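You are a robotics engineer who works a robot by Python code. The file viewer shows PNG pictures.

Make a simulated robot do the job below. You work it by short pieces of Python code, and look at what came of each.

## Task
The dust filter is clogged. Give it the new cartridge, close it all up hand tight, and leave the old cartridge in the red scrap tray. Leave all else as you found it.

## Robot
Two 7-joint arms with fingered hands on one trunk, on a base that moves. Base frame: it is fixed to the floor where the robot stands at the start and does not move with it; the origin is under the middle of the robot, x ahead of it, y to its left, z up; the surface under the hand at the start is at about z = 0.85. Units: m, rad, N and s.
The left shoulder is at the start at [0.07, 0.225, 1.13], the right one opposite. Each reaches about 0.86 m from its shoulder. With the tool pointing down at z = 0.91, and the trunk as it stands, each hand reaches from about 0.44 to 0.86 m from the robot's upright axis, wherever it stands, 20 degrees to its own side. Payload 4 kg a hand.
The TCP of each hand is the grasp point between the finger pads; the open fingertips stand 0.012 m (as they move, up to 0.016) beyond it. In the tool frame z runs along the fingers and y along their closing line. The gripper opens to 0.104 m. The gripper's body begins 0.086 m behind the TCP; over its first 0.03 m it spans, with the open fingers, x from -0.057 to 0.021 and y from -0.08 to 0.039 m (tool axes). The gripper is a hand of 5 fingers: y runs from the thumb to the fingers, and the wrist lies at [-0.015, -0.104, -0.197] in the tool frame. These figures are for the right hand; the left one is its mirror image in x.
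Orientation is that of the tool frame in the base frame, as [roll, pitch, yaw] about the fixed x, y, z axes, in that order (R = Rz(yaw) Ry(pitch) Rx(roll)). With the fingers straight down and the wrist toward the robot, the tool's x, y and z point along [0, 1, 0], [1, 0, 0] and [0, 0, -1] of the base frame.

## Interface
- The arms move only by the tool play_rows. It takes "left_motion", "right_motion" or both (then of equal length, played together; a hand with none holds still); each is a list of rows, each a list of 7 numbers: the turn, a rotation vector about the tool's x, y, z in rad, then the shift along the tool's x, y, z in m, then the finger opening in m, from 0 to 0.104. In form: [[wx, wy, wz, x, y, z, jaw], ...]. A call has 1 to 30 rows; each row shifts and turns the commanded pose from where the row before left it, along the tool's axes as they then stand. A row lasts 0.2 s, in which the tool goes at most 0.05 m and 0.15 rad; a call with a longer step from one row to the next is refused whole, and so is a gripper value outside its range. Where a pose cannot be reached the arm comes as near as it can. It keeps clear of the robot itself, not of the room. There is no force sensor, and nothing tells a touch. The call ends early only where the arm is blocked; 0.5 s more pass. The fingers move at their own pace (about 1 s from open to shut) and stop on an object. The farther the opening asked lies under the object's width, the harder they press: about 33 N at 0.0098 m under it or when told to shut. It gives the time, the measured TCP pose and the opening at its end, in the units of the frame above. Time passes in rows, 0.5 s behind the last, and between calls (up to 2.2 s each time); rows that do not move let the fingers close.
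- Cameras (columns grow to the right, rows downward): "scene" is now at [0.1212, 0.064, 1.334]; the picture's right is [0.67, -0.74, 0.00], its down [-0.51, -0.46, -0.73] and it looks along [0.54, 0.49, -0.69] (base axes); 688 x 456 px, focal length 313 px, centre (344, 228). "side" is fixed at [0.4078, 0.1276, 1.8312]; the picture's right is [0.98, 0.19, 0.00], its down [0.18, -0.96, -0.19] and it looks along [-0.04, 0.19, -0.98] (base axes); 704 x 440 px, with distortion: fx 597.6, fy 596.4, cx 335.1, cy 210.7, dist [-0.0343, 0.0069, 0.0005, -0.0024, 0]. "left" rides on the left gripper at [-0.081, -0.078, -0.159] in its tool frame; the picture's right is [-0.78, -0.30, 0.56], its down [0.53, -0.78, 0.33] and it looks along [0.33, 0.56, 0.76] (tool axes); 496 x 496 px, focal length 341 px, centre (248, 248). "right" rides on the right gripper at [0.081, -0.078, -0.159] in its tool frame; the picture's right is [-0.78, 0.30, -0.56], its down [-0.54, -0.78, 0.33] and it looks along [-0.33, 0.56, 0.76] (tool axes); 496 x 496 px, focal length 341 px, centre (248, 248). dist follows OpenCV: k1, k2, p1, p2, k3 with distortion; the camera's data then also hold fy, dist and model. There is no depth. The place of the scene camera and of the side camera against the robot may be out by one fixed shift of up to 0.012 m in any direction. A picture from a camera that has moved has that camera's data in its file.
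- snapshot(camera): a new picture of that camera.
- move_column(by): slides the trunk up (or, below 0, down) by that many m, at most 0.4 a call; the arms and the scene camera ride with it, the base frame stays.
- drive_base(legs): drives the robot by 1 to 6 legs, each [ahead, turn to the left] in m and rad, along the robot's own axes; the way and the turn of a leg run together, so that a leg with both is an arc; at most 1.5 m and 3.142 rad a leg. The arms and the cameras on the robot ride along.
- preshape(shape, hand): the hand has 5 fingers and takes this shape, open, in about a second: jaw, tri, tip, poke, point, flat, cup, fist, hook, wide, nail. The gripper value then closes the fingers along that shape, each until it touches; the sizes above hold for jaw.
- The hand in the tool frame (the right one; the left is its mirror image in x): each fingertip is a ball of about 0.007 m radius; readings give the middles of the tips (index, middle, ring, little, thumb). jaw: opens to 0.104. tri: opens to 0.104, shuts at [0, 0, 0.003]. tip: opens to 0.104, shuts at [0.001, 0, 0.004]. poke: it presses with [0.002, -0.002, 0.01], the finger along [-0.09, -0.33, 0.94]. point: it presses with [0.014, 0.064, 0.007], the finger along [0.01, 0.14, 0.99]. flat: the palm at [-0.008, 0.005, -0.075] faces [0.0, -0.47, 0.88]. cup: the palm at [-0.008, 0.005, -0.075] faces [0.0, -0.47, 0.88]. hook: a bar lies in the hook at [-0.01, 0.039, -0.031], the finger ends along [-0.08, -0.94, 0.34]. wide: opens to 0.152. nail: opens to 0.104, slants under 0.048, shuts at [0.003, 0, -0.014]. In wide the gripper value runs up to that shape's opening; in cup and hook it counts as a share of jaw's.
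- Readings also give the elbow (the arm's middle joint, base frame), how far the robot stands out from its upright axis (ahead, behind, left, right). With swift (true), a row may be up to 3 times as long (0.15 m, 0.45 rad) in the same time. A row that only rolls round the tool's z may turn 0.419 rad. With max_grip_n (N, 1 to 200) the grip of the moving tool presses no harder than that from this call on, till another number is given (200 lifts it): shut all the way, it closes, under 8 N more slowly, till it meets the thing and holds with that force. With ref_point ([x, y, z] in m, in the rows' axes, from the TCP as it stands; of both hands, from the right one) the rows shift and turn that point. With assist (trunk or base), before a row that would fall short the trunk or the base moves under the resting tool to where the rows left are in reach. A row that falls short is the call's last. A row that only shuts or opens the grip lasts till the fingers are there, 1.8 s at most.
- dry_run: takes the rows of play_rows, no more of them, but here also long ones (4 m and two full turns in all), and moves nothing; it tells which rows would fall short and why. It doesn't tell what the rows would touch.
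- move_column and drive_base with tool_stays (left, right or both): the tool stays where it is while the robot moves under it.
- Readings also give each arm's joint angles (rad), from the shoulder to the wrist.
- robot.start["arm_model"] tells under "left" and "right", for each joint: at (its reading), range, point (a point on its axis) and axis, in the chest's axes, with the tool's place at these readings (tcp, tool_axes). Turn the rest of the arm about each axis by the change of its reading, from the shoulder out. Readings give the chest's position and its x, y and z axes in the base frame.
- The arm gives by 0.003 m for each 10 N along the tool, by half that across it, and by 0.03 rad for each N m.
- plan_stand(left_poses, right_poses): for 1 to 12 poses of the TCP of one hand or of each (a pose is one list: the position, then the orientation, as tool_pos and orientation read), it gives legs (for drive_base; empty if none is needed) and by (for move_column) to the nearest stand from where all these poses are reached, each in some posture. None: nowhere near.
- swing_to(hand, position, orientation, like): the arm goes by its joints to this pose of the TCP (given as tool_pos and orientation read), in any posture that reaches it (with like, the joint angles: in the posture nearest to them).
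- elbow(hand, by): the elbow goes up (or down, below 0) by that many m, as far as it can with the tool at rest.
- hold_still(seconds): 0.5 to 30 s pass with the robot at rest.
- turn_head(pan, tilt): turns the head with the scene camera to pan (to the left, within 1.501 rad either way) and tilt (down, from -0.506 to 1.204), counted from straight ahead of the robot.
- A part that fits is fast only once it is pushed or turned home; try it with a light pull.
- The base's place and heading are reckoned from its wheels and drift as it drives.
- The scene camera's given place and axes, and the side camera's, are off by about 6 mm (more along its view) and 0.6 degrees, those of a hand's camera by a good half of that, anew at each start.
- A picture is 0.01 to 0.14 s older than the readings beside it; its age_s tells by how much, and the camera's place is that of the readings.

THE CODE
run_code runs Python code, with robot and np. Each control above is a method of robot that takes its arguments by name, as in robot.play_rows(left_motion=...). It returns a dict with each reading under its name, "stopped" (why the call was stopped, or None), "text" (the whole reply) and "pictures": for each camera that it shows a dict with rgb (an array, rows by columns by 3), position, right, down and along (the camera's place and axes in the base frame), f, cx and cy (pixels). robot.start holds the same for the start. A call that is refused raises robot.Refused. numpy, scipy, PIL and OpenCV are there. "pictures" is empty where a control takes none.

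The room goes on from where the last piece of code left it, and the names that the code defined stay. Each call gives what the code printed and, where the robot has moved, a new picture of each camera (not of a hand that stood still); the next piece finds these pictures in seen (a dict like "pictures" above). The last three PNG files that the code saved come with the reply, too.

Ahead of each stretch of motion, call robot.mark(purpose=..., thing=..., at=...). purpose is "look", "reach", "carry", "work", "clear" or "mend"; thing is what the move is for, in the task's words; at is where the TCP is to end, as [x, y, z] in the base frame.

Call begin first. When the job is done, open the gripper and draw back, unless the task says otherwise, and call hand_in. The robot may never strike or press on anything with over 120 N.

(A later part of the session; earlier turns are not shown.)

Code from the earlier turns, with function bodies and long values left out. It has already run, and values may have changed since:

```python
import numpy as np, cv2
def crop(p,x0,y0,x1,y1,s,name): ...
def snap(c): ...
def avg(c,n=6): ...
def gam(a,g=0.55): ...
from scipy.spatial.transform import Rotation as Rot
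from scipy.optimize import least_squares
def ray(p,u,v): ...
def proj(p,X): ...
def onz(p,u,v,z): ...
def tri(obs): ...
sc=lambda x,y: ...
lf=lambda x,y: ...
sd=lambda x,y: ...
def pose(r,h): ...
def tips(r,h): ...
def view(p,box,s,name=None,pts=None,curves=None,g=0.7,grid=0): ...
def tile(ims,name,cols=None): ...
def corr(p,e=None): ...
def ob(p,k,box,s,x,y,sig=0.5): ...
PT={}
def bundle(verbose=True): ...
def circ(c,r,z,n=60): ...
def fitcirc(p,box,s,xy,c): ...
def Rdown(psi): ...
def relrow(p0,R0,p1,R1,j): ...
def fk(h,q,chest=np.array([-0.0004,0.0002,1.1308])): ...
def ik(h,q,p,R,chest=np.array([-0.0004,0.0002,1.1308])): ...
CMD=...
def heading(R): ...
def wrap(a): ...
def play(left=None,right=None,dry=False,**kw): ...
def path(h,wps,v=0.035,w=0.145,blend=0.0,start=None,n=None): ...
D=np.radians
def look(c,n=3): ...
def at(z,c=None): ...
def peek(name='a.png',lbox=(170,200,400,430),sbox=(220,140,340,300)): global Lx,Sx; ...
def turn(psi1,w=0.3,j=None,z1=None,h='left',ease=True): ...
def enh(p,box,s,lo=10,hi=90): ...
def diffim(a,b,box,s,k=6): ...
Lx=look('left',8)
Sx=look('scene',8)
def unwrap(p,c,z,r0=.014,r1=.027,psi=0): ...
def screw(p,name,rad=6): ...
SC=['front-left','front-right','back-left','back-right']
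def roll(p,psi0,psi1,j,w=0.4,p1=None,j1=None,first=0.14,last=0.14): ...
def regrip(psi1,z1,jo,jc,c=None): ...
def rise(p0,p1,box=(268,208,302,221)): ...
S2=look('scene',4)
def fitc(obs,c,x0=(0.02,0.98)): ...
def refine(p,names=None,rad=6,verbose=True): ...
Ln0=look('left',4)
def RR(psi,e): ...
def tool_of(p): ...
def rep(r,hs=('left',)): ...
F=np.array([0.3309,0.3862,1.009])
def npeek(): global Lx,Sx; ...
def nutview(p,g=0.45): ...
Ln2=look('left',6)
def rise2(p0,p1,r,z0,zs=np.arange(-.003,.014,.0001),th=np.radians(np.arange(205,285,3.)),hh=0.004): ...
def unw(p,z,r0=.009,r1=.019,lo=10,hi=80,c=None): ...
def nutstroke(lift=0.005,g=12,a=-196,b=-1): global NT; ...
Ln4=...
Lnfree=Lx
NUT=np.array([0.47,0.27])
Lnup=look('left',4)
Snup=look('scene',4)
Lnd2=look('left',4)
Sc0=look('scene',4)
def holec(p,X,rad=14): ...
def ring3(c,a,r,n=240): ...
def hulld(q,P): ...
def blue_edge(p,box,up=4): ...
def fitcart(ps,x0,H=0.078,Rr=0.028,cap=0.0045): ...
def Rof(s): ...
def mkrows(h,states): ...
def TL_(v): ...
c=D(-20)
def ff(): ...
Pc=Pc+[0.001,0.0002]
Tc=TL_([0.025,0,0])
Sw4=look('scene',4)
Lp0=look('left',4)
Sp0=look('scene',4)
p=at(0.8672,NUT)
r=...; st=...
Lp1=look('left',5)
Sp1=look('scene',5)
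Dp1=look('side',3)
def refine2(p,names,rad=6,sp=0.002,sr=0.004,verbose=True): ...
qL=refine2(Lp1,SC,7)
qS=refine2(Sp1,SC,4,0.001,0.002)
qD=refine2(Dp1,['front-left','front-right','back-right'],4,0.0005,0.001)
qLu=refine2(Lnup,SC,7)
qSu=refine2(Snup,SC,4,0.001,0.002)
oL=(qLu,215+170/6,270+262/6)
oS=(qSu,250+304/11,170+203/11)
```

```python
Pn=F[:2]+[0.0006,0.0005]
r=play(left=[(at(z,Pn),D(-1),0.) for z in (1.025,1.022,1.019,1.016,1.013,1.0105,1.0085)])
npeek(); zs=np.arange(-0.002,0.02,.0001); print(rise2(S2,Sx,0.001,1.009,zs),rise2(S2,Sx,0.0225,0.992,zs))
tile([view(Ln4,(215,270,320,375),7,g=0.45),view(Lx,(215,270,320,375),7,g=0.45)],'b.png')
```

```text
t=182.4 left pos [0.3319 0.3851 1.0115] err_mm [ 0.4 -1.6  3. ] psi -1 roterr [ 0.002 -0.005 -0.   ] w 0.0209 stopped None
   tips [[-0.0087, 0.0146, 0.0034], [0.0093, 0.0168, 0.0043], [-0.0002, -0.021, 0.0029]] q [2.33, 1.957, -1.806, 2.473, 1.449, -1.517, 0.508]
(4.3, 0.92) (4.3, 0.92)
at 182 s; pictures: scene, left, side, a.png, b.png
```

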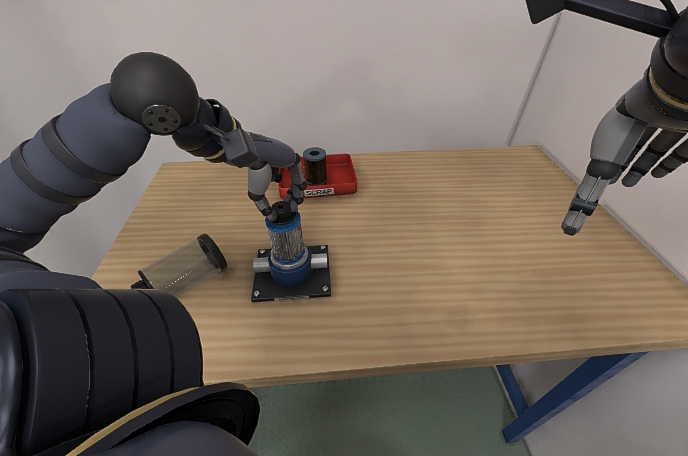

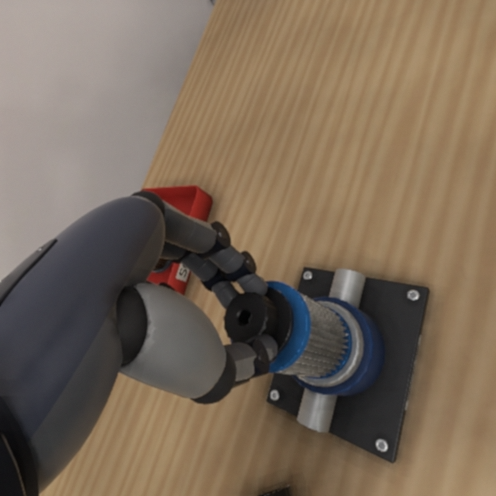

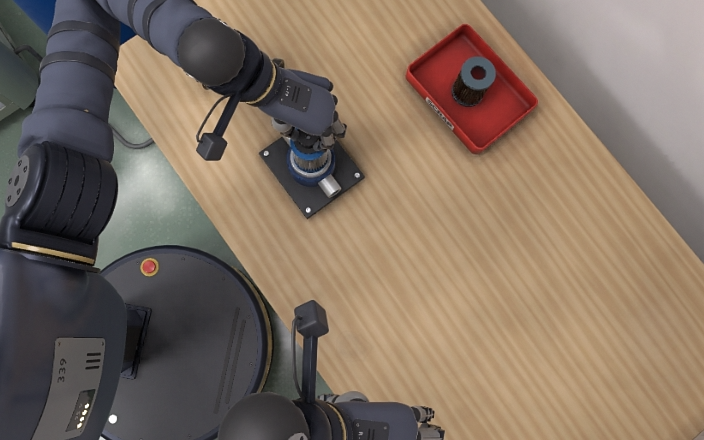

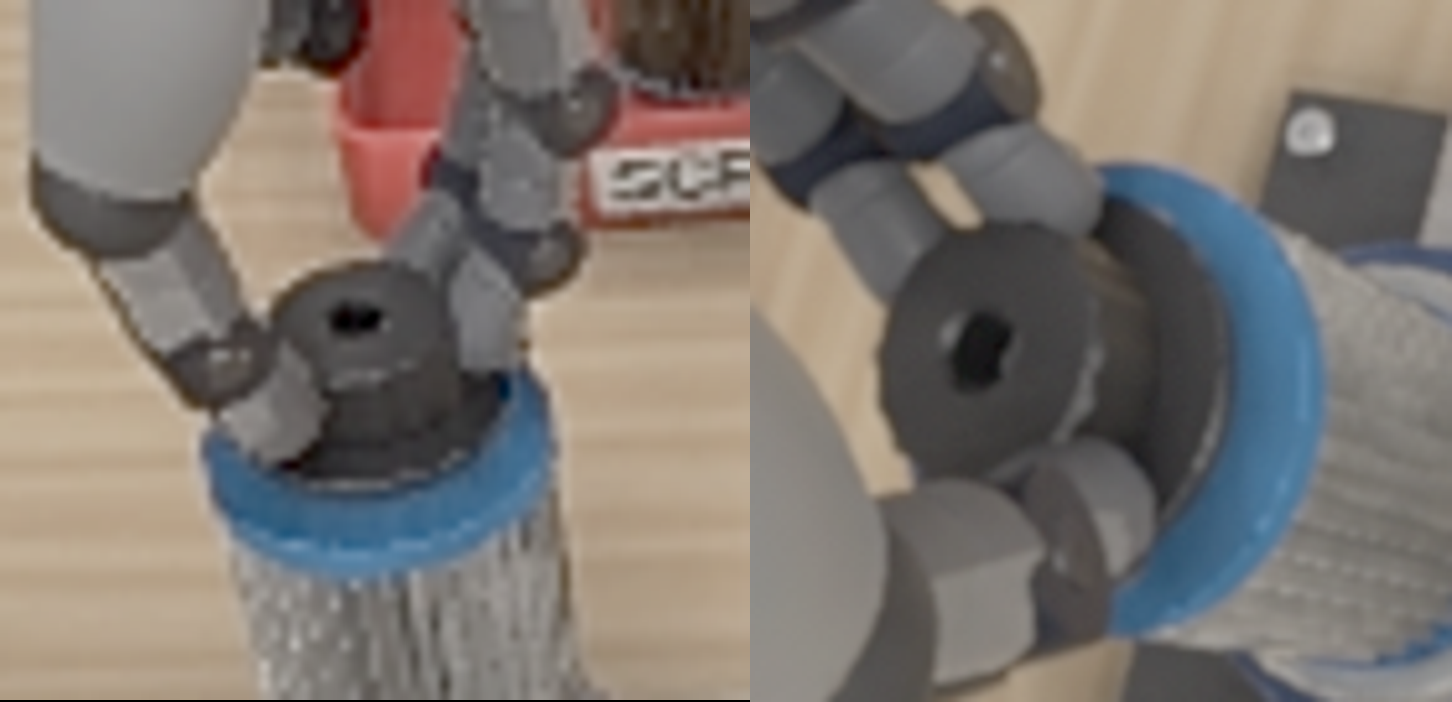

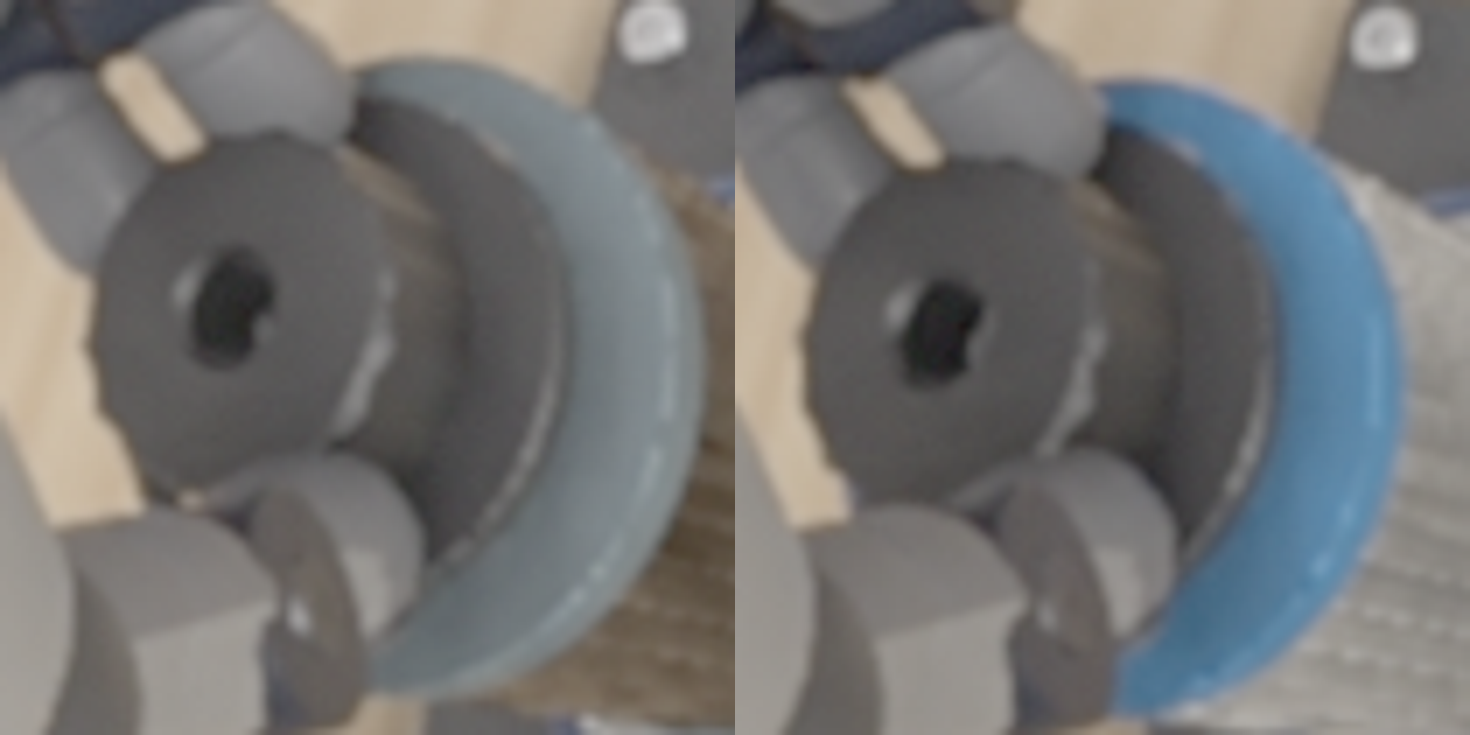

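```python
robot.mark(purpose='work',thing='cartridge nut (screw on)',at=list(at(1.005)))
CW=0.0
def cwstroke(z0,dz=-0.0008,g=12,a=-1,b=-196,w=0.35):
    global CW
    r=play(left=roll(CMD['left']['p'],D(a),D(b),0.0,w,at(z0+dz)),max_grip_n=g); CW+=(a-b)/360
    return r
def back(z0,g=12,a=-1):
    r=play(left=regrip(D(a),z0,0.043,0.0),max_grip_n=g)
    npeek(); zs=np.arange(-0.003,0.008,.0001); a,b=rise2(S2,Sx,0.001,1.009,zs),rise2(S2,Sx,0.0225,0.992,zs); print('CW',round(CW,2),'hole',a,'flange',b)
    return (a[0]+b[0])/2
Lq0=Lx
cwstroke(1.0088,w=0.28); h=back(1.009)
cwstroke(1.0085); h=back(1.0085)
tile([view(Lq0,(215,270,320,375),7,g=0.45),view(Lx,(215,270,320,375),7,g=0.45)],'b.png')
```

```text
t=185.7 left pos [0.3305 0.3863 1.0105] err_mm [-0.4  0.1  2.5] psi -196 roterr [ 0.001 -0.001  0.003] w 0.022 stopped None
   tips [[-0.01, 0.0164, 0.0043], [0.0077, 0.0171, 0.003], [-0.0007, -0.0198, 0.0035]] q [2.503, 1.121, -2.454, 1.981, 2.154, -2.026, -2.709]
t=191.1 left pos [0.3324 0.3863 1.0101] err_mm [1.5 0.1 1.1] psi -1 roterr [-0.    -0.005  0.002] w 0.0267 stopped None
   tips [[-0.0093, 0.0197, 0.0041], [0.0087, 0.0235, 0.0043], [-0.0003, -0.0184, 0.0036]] q [2.297, 1.963, -1.782, 2.477, 1.449, -1.501, 0.508]
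CW 0.54 hole (3.6, 0.91) flange (4.5, 0.95)
t=193.7 left pos [0.3317 0.3846 1.0088] err_mm [ 0.8 -1.6  1.1] psi -196 roterr [-0.002  0.003  0.004] w 0.026 stopped None
   tips [[-0.009, 0.0204, 0.0039], [0.0094, 0.0175, 0.002], [-0.0022, -0.0195, 0.0017]] q [2.519, 1.11, -2.48, 1.979, 2.162, -2.012, -2.717]
t=198.6 left pos [0.331  0.3844 1.0104] err_mm [ 0.1 -1.8  1.9] psi -1 roterr [-0.003  0.    -0.   ] w 0.0244 stopped None
   tips [[-0.0093, 0.0182, 0.0059], [0.0093, 0.0181, 0.0021], [0.0, -0.0194, 0.0026]] q [2.297, 1.955, -1.777, 2.47, 1.461, -1.504, 0.508]
CW 1.08 hole (2.6, 0.94) flange (3.8, 0.96)
at 199 s; pictures: scene, left, side, a.png, b.png
```

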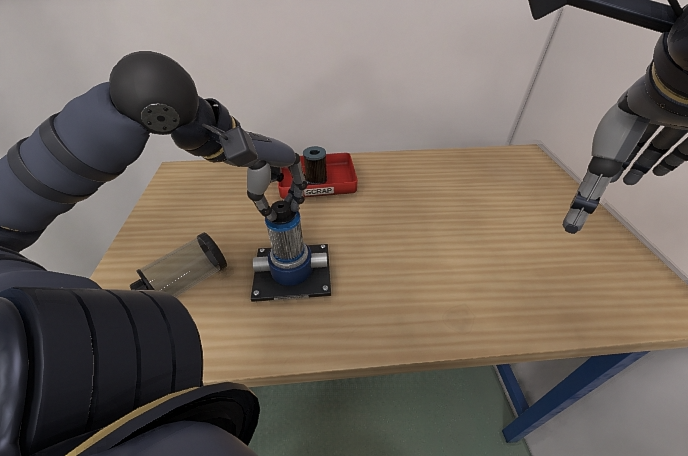

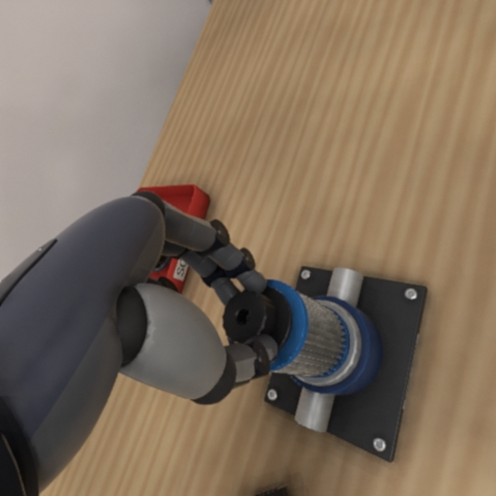

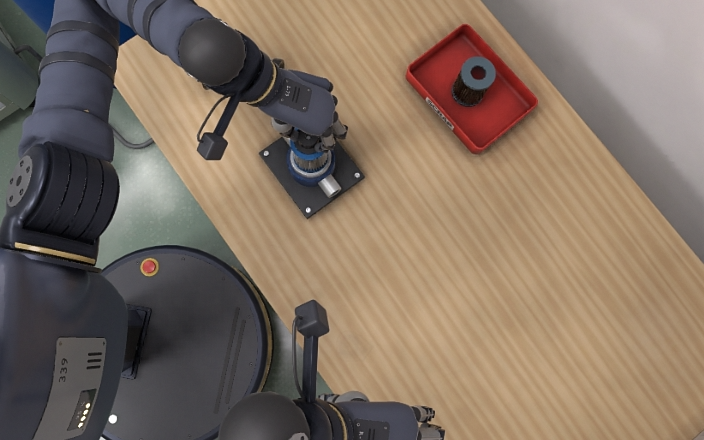

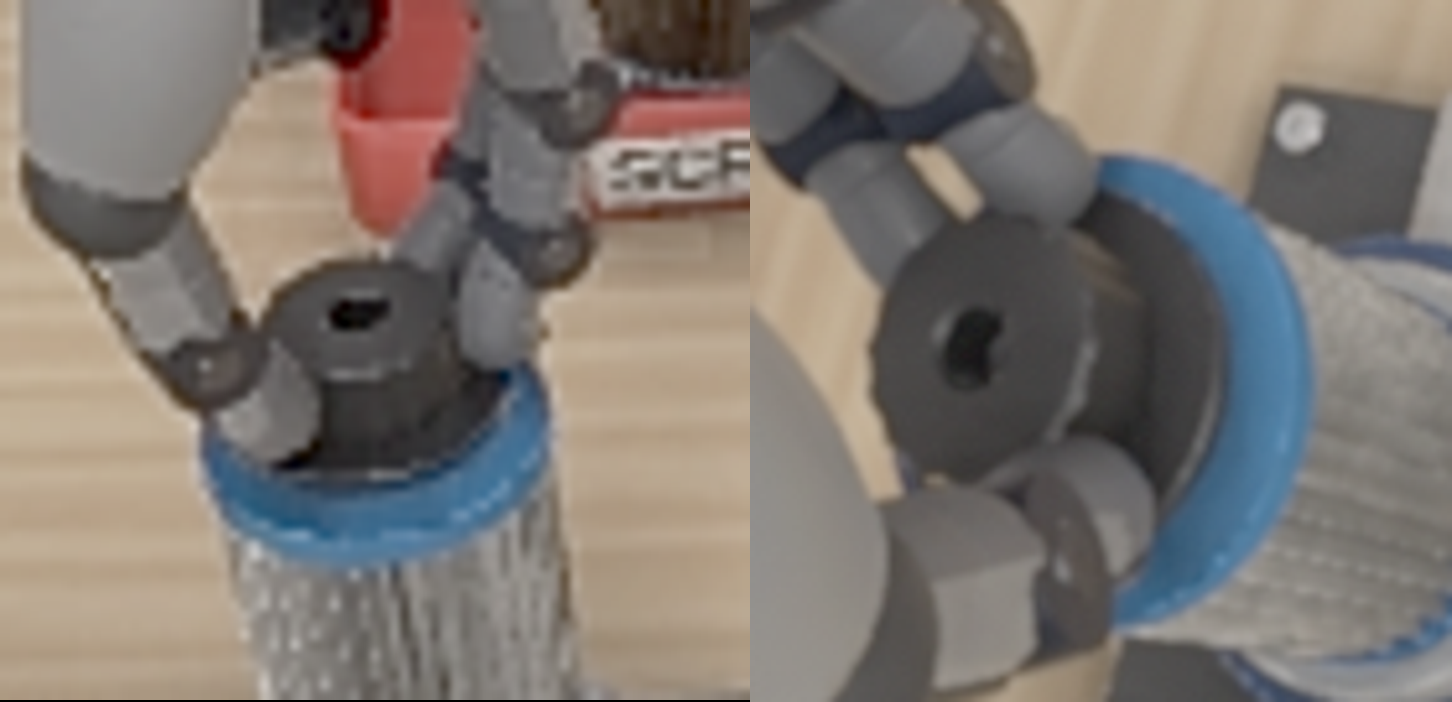

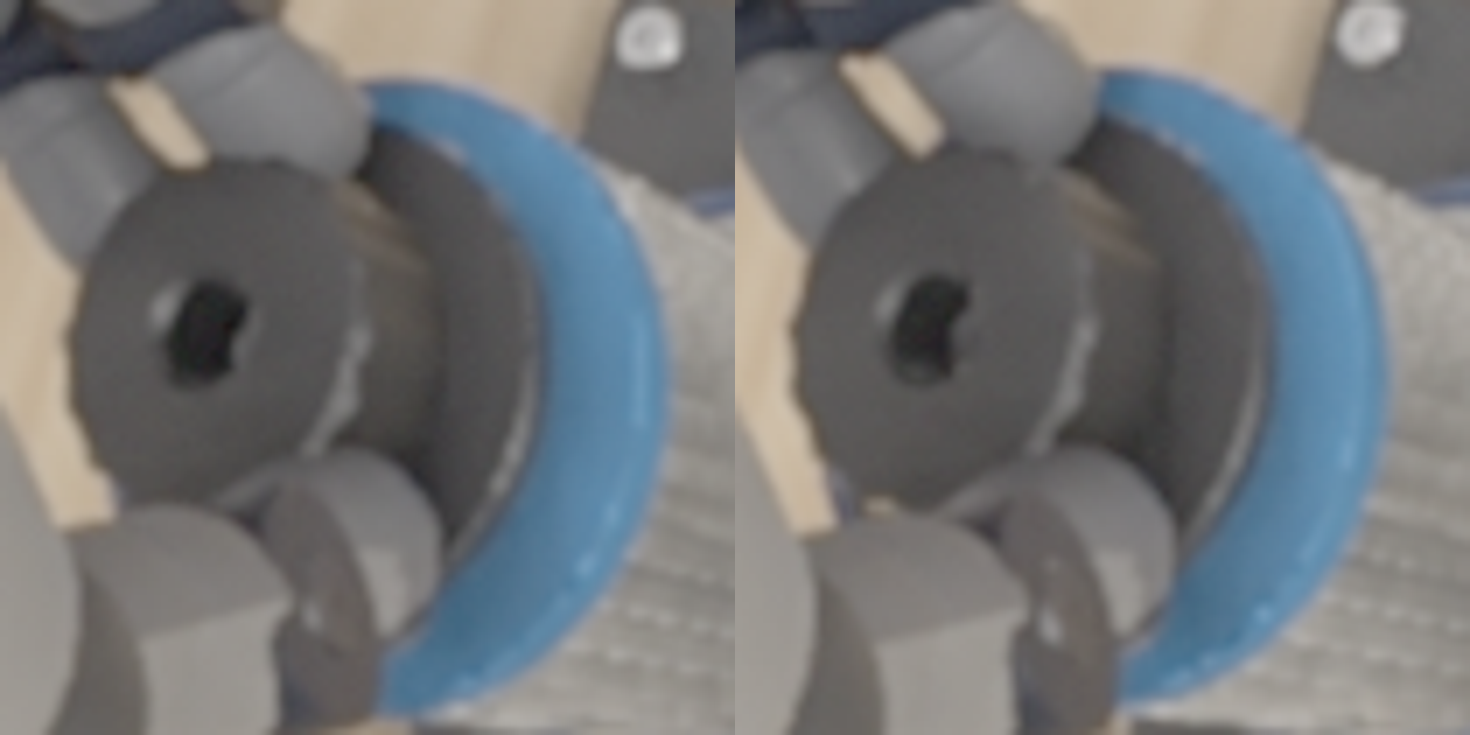

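```python
for k in range(5):
    r=cwstroke(CMD['left']['p'][2],w=0.38)
    e=Rot.from_matrix(pose(r,'left')[1]@CMD['left']['R'].T).as_rotvec()[2]
    if r['stopped'] or e>0.013: print('lag',e); break
    h=back(1.0052+max(0,4.3-CW)*0.001)
    if abs(h-(4.3-CW))>1.3: break
tile([view(Ln2,(215,270,320,375),7,g=0.45),view(Lx,(215,270,320,375),7,g=0.45)],'b.png')
```

```text
t=201.3 left pos [0.3324 0.3885 1.0079] err_mm [1.5 2.3 0.2] psi -196 roterr [-0.004  0.002  0.004] w 0.0226 stopped None
   tips [[-0.0093, 0.0182, 0.0059], [0.0096, 0.0184, 0.0032], [-0.0011, -0.0191, 0.0025]] q [2.503, 1.124, -2.461, 1.977, 2.154, -2.021, -2.714]
t=206.1 left pos [0.3313 0.3846 1.0071] err_mm [ 0.4 -1.6 -0.8] psi -1 roterr [-0.004 -0.005  0.002] w 0.0254 stopped None
   tips [[-0.0096, 0.0195, 0.0044], [0.0091, 0.0236, 0.0045], [0.0005, -0.019, 0.003]] q [2.29, 1.96, -1.775, 2.475, 1.454, -1.499, 0.511]
CW 1.62 hole (1.6, 0.96) flange (2.7, 0.94)
t=208.7 left pos [0.3325 0.3864 1.0078] err_mm [1.6 0.2 0.7] psi -196 roterr [-0.005 -0.     0.005] w 0.0237 stopped None
   tips [[-0.009, 0.017, 0.0037], [0.0091, 0.0187, 0.0032], [-0.0028, -0.0182, 0.0025]] q [2.487, 1.129, -2.443, 1.979, 2.149, -2.023, -2.709]
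t=213.9 left pos [0.3307 0.3853 1.0081] err_mm [-0.2 -0.9  0.8] psi -1 roterr [-0.003 -0.006  0.003] w 0.022 stopped None
   tips [[-0.009, 0.017, 0.0037], [0.0083, 0.0185, 0.0043], [0.0, -0.0188, 0.0024]] q [2.29, 1.965, -1.782, 2.478, 1.447, -1.497, 0.508]
CW 2.17 hole (1.2, 0.92) flange (2.1, 0.97)
t=216.6 left pos [0.3318 0.3857 1.0069] err_mm [ 0.9 -0.5  0.4] psi -196 roterr [-0.007  0.002  0.002] w 0.0221 stopped None
   tips [[-0.0091, 0.0167, 0.0026], [0.0107, 0.0175, 0.0029], [-0.0021, -0.019, 0.0024]] q [2.508, 1.122, -2.466, 1.977, 2.155, -2.018, -2.719]
t=221.4 left pos [0.3316 0.3842 1.0075] err_mm [ 0.7 -2.   0.7] psi -1 roterr [-0.001 -0.002  0.006] w 0.026 stopped None
   tips [[-0.0089, 0.0195, 0.004], [0.0088, 0.023, 0.0041], [0.0001, -0.0203, 0.0029]] q [2.349, 1.969, -1.833, 2.48, 1.435, -1.52, 0.511]
CW 2.71 hole (1.7, 0.98) flange (1.9, 0.97)
t=224.1 left pos [0.3308 0.3871 1.0057] err_mm [-0.1  0.9 -0.3] psi -196 roterr [-0.001  0.008  0.007] w 0.0252 stopped None
   tips [[-0.01, 0.0186, 0.0042], [0.009, 0.0217, 0.0031], [-0.0029, -0.0204, 0.0036]] q [2.506, 1.114, -2.477, 1.977, 2.157, -2.014, -2.717]
t=229.0 left pos [0.3295 0.384  1.0068] err_mm [-1.4 -2.2  0.5] psi -1 roterr [-0.    -0.008  0.007] w 0.0252 stopped None
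   tips [[-0.0085, 0.0188, 0.0051], [0.0092, 0.0234, 0.0044], [0.0003, -0.0197, 0.0022]] q [2.354, 1.972, -1.833, 2.482, 1.433, -1.52, 0.51]
CW 3.25 hole (-0.2, 0.93) flange (0.8, 0.96)
t=231.7 left pos [0.3316 0.387  1.0065] err_mm [0.7 0.8 1. ] psi -196 roterr [-0.001  0.002  0.009] w 0.0253 stopped None
   tips [[-0.0085, 0.0188, 0.0051], [0.0087, 0.0198, 0.0019], [-0.0018, -0.0195, 0.002]] q [2.485, 1.129, -2.447, 1.979, 2.149, -2.019, -2.707]
t=236.7 left pos [0.3299 0.3856 1.0055] err_mm [-1.  -0.6 -0.2] psi -1 roterr [-0.001 -0.002  0.008] w 0.0239 stopped None
   tips [[-0.0077, 0.0174, 0.0047], [0.0093, 0.0191, 0.0041], [0.0005, -0.0188, 0.0026]] q [2.318, 1.969, -1.81, 2.48, 1.436, -1.508, 0.511]
CW 3.79 hole (0.5, 0.95) flange (-0.0, 0.94)
at 237 s; pictures: scene, left, side, a.png, b.png
```

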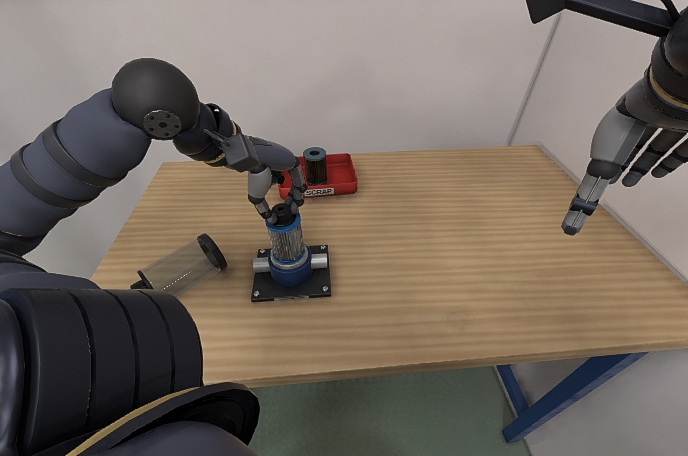

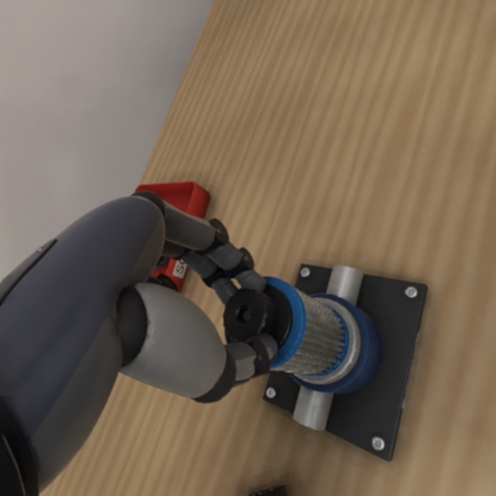

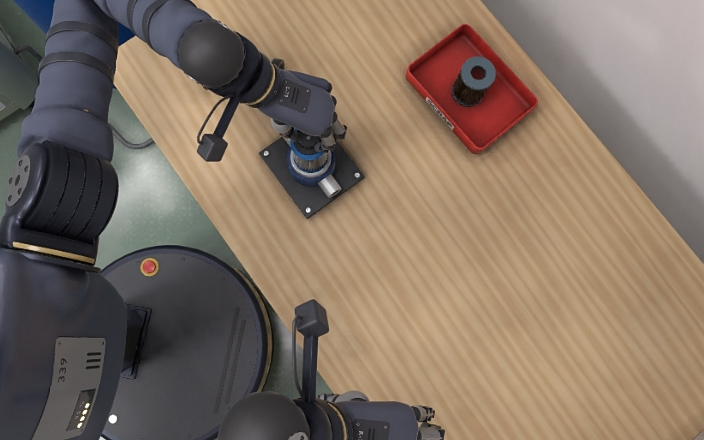

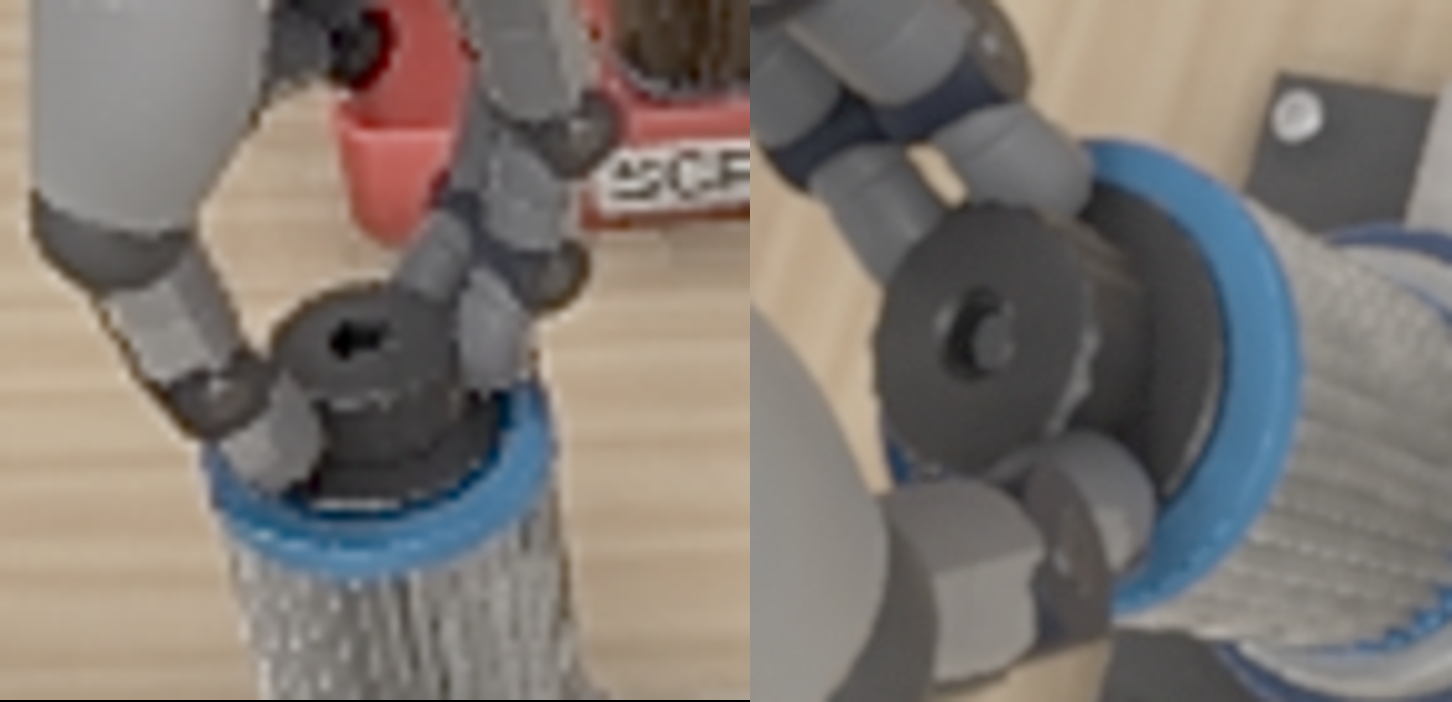

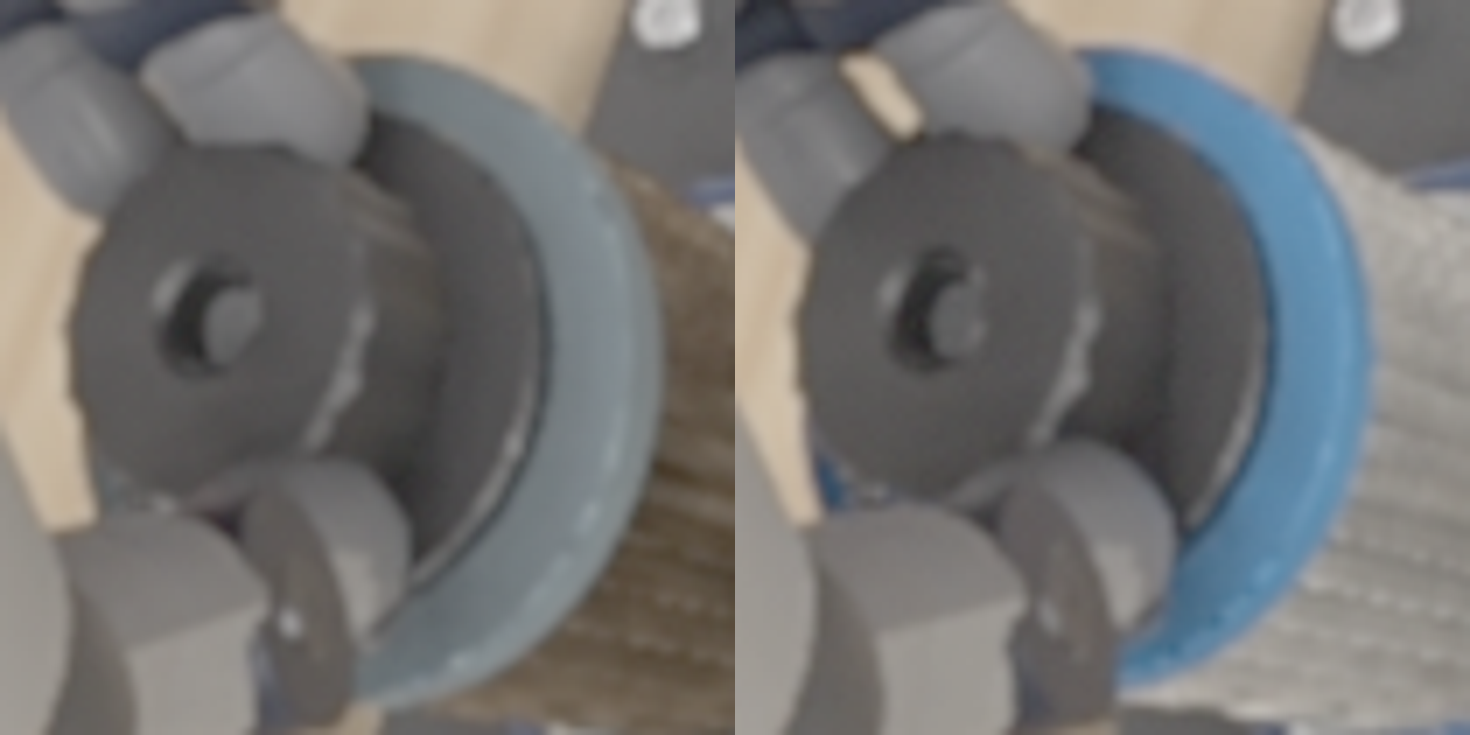

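```python
robot.mark(purpose='work',thing='cartridge nut (tighten by hand)',at=list(at(1.005)))
def lag(r): return Rot.from_matrix(pose(r,'left')[1]@CMD['left']['R'].T).as_rotvec()[2]
def lagcam(p): return Rot.from_matrix(tool_of(p)[1]@CMD['left']['R'].T).as_rotvec()[2]
TP=[(-1,Lx)]; print('start',lagcam(Lx))
for ang in (-55,-88,-121,-154,-187):
    r=play(left=turn(D(ang),w=0.2,ease=False),max_grip_n=24); p_=look('left',4); TP.append((ang,p_))
    print(ang,'lag',round(lag(r),4),round(lagcam(p_),4))
    if r['stopped'] or (lag(r)+lagcam(p_))/2>0.0125: break
tile([enh(p_,(215,275,305,365),6,10,110) for a_,p_ in TP],'a.png',3)
```

```text
start 0.00829786614119333
t=238.2 left pos [0.3305 0.3864 1.0067] err_mm [-0.4  0.2  1. ] psi -55 roterr [-0.004  0.002  0.007] w 0.0191 stopped None
   tips [[-0.009, 0.0162, 0.003], [0.008, 0.0162, 0.0039], [-0.0021, -0.0175, 0.003]] q [2.377, 1.89, -1.934, 2.147, 1.974, -1.504, -0.565]
-55 lag 0.0071 0.0059
t=239.3 left pos [0.3303 0.3866 1.0066] err_mm [-0.6  0.4  0.9] psi -88 roterr [-0.008 -0.005  0.008] w 0.019 stopped None
   tips [[-0.009, 0.0162, 0.003], [0.008, 0.0162, 0.0039], [-0.0008, -0.0197, 0.0029]] q [2.327, 1.712, -2.007, 1.969, 2.217, -1.641, -1.121]
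-88 lag 0.0081 0.0067
t=240.4 left pos [0.3304 0.3866 1.0064] err_mm [-0.5  0.4  0.7] psi -121 roterr [-0.01  -0.002  0.006] w 0.0189 stopped None
   tips [[-0.0085, 0.0153, 0.0033], [0.008, 0.0162, 0.0039], [-0.0008, -0.0197, 0.0029]] q [2.251, 1.517, -2.063, 1.866, 2.321, -1.813, -1.62]
-121 lag 0.006 0.0072
t=241.3 left pos [0.3308 0.3854 1.0051] err_mm [-0.1 -0.8 -0.6] psi -154 roterr [-0.009  0.003  0.01 ] w 0.0187 stopped None
   tips [[-0.0082, 0.0161, 0.0041], [0.0086, 0.0152, 0.0033], [-0.0023, -0.0192, 0.0029]] q [2.276, 1.335, -2.159, 1.848, 2.309, -1.983, -2.075]
-154 lag 0.01 0.0079
t=242.3 left pos [0.3316 0.3839 1.0051] err_mm [ 0.7 -2.3 -0.6] psi -187 roterr [-0.001  0.004  0.013] w 0.0187 stopped None
   tips [[-0.0093, 0.017, 0.0039], [0.0105, 0.0147, 0.0028], [-0.0058, -0.0176, 0.0027]] q [2.461, 1.155, -2.426, 1.943, 2.201, -2.012, -2.574]
-187 lag 0.013 0.0108
at 242 s; pictures: scene, left, side, a.png
```

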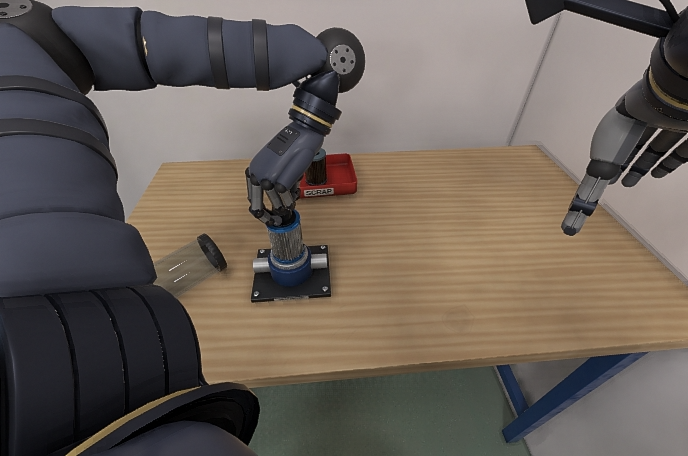

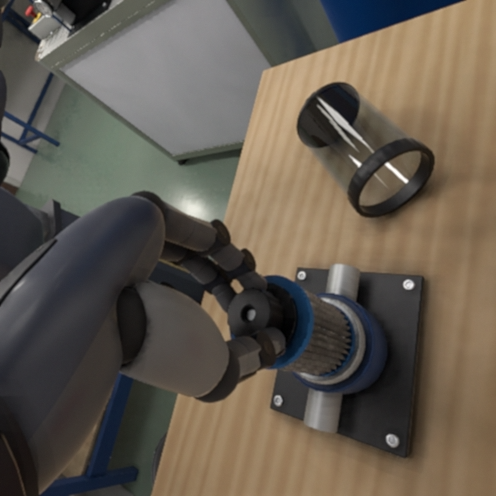

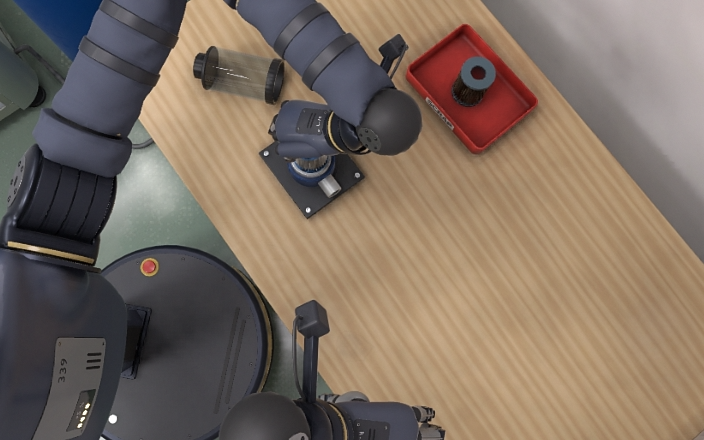

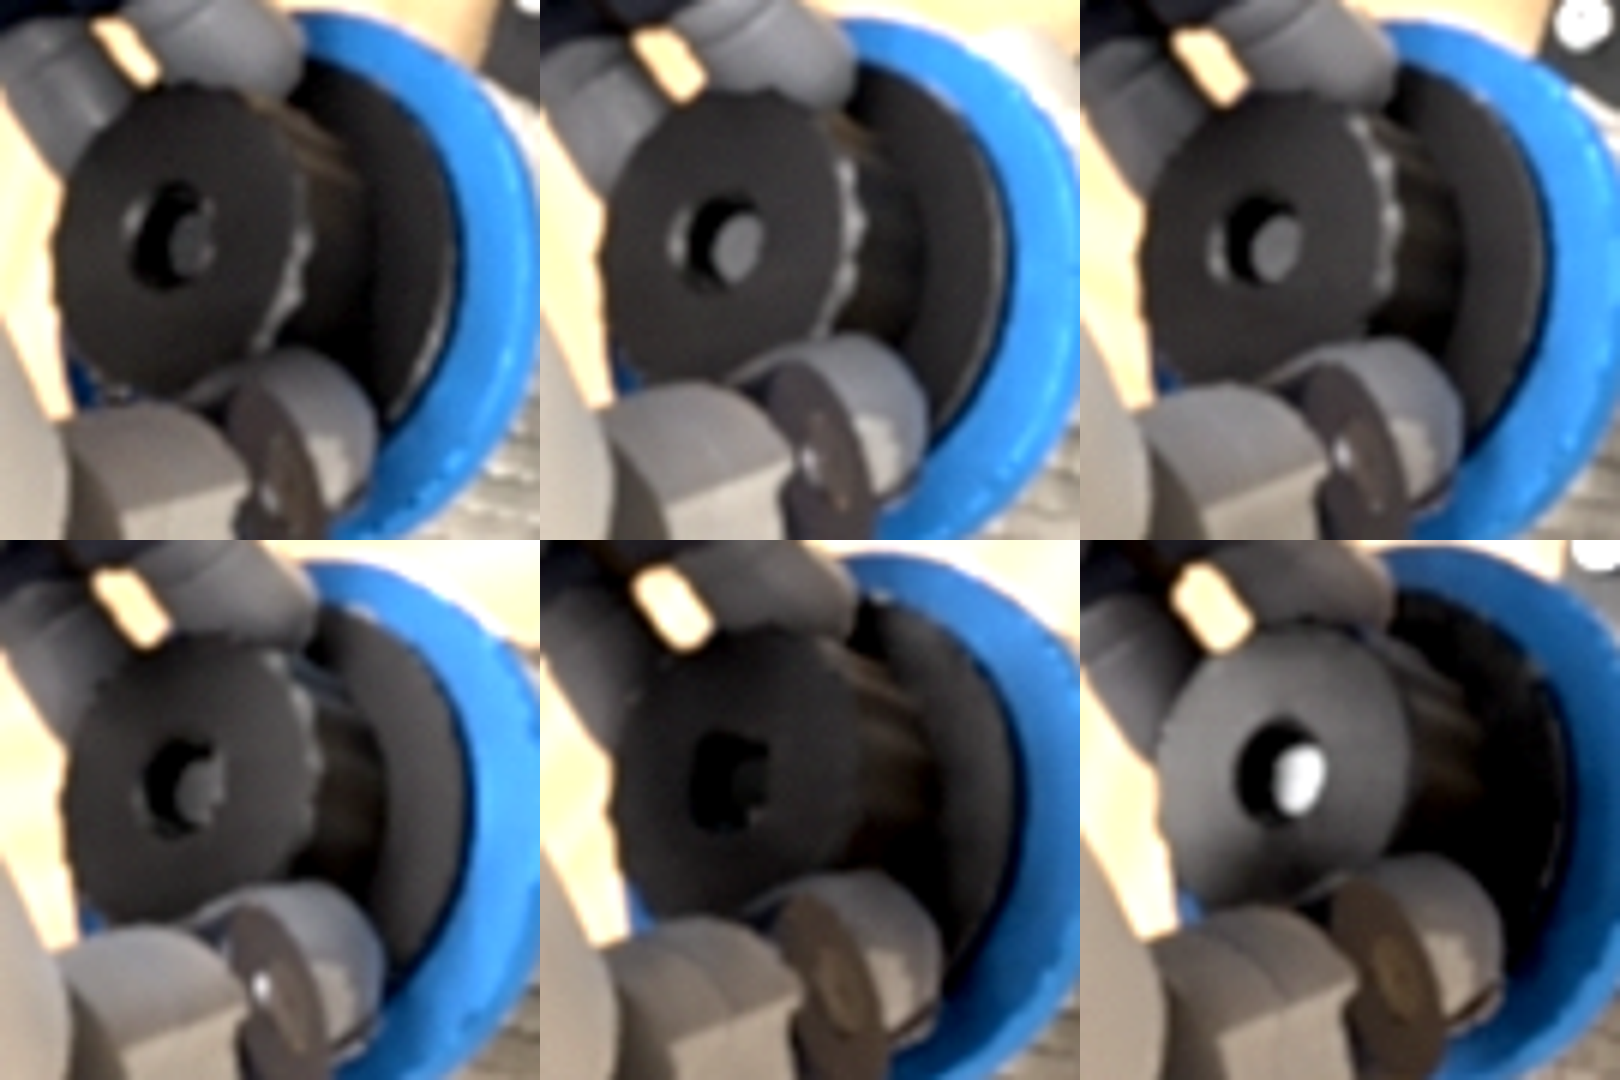

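```python
r=play(left=regrip(D(-95),1.0055,0.043,0.0),max_grip_n=33)
p_=look('left',4); TQ=[(-95,p_)]; l0=(lag(r)+lagcam(p_))/2; print('base',lag(r),lagcam(p_))
for ang in (-105,-115,-125):
    r=play(left=turn(D(ang),w=0.09,ease=False)); p_=look('left',4); TQ.append((ang,p_))
    print(ang,'lag',round(lag(r),4),round(lagcam(p_),4))
    if r['stopped'] or (lag(r)+lagcam(p_))/2-l0>0.014 or r['left_fingertips'][4][0]<-0.007: break
tile([enh(p_,(215,275,305,365),7,10,110) for a_,p_ in TQ],'a.png',2)
tile([unw(p_,1.008,lo=10,hi=110) for p_ in [Ln0,TP[-2][1],TP[-1][1]]+[q_ for a_,q_ in TQ]],'b.png',1)
```

```text
t=246.4 left pos [0.3293 0.3865 1.0051] err_mm [-1.6  0.3 -0.4] psi -95 roterr [0.003 0.002 0.007] w 0.0228 stopped None
   tips [[-0.0093, 0.0161, 0.0041], [0.01, 0.0158, 0.0036], [-0.001, -0.0194, 0.0024]] q [2.412, 1.669, -2.112, 1.941, 2.243, -1.688, -1.215]
base 0.007263863453624564 0.005636908692721651
t=247.3 left pos [0.3297 0.3863 1.0052] err_mm [-1.2  0.1 -0.3] psi -105 roterr [-0.    0.    0.01] w 0.0171 stopped None
   tips [[-0.0096, 0.0156, 0.0036], [0.0089, 0.0144, 0.003], [-0.0039, -0.0192, 0.0029]] q [2.384, 1.607, -2.124, 1.906, 2.286, -1.735, -1.365]
-105 lag 0.0098 0.0115
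t=248.1 left pos [0.3319 0.385  1.0049] err_mm [ 1.  -1.2 -0.6] psi -115 roterr [-0.001  0.001  0.008] w 0.0169 stopped None
   tips [[-0.0096, 0.0156, 0.0036], [0.0112, 0.0144, 0.003], [-0.0052, -0.0189, 0.0031]] q [2.347, 1.541, -2.129, 1.873, 2.32, -1.787, -1.522]
-115 lag 0.0083 0.0078
t=249.0 left pos [0.3316 0.385  1.0051] err_mm [ 0.7 -1.2 -0.4] psi -125 roterr [-0.006  0.001  0.012] w 0.017 stopped None
   tips [[-0.0076, 0.0161, 0.0047], [0.0112, 0.0144, 0.003], [-0.0052, -0.0189, 0.0031]] q [2.314, 1.485, -2.126, 1.854, 2.337, -1.841, -1.665]
-125 lag 0.0119 0.014
at 249 s; pictures: scene, left, side, a.png, b.png
```

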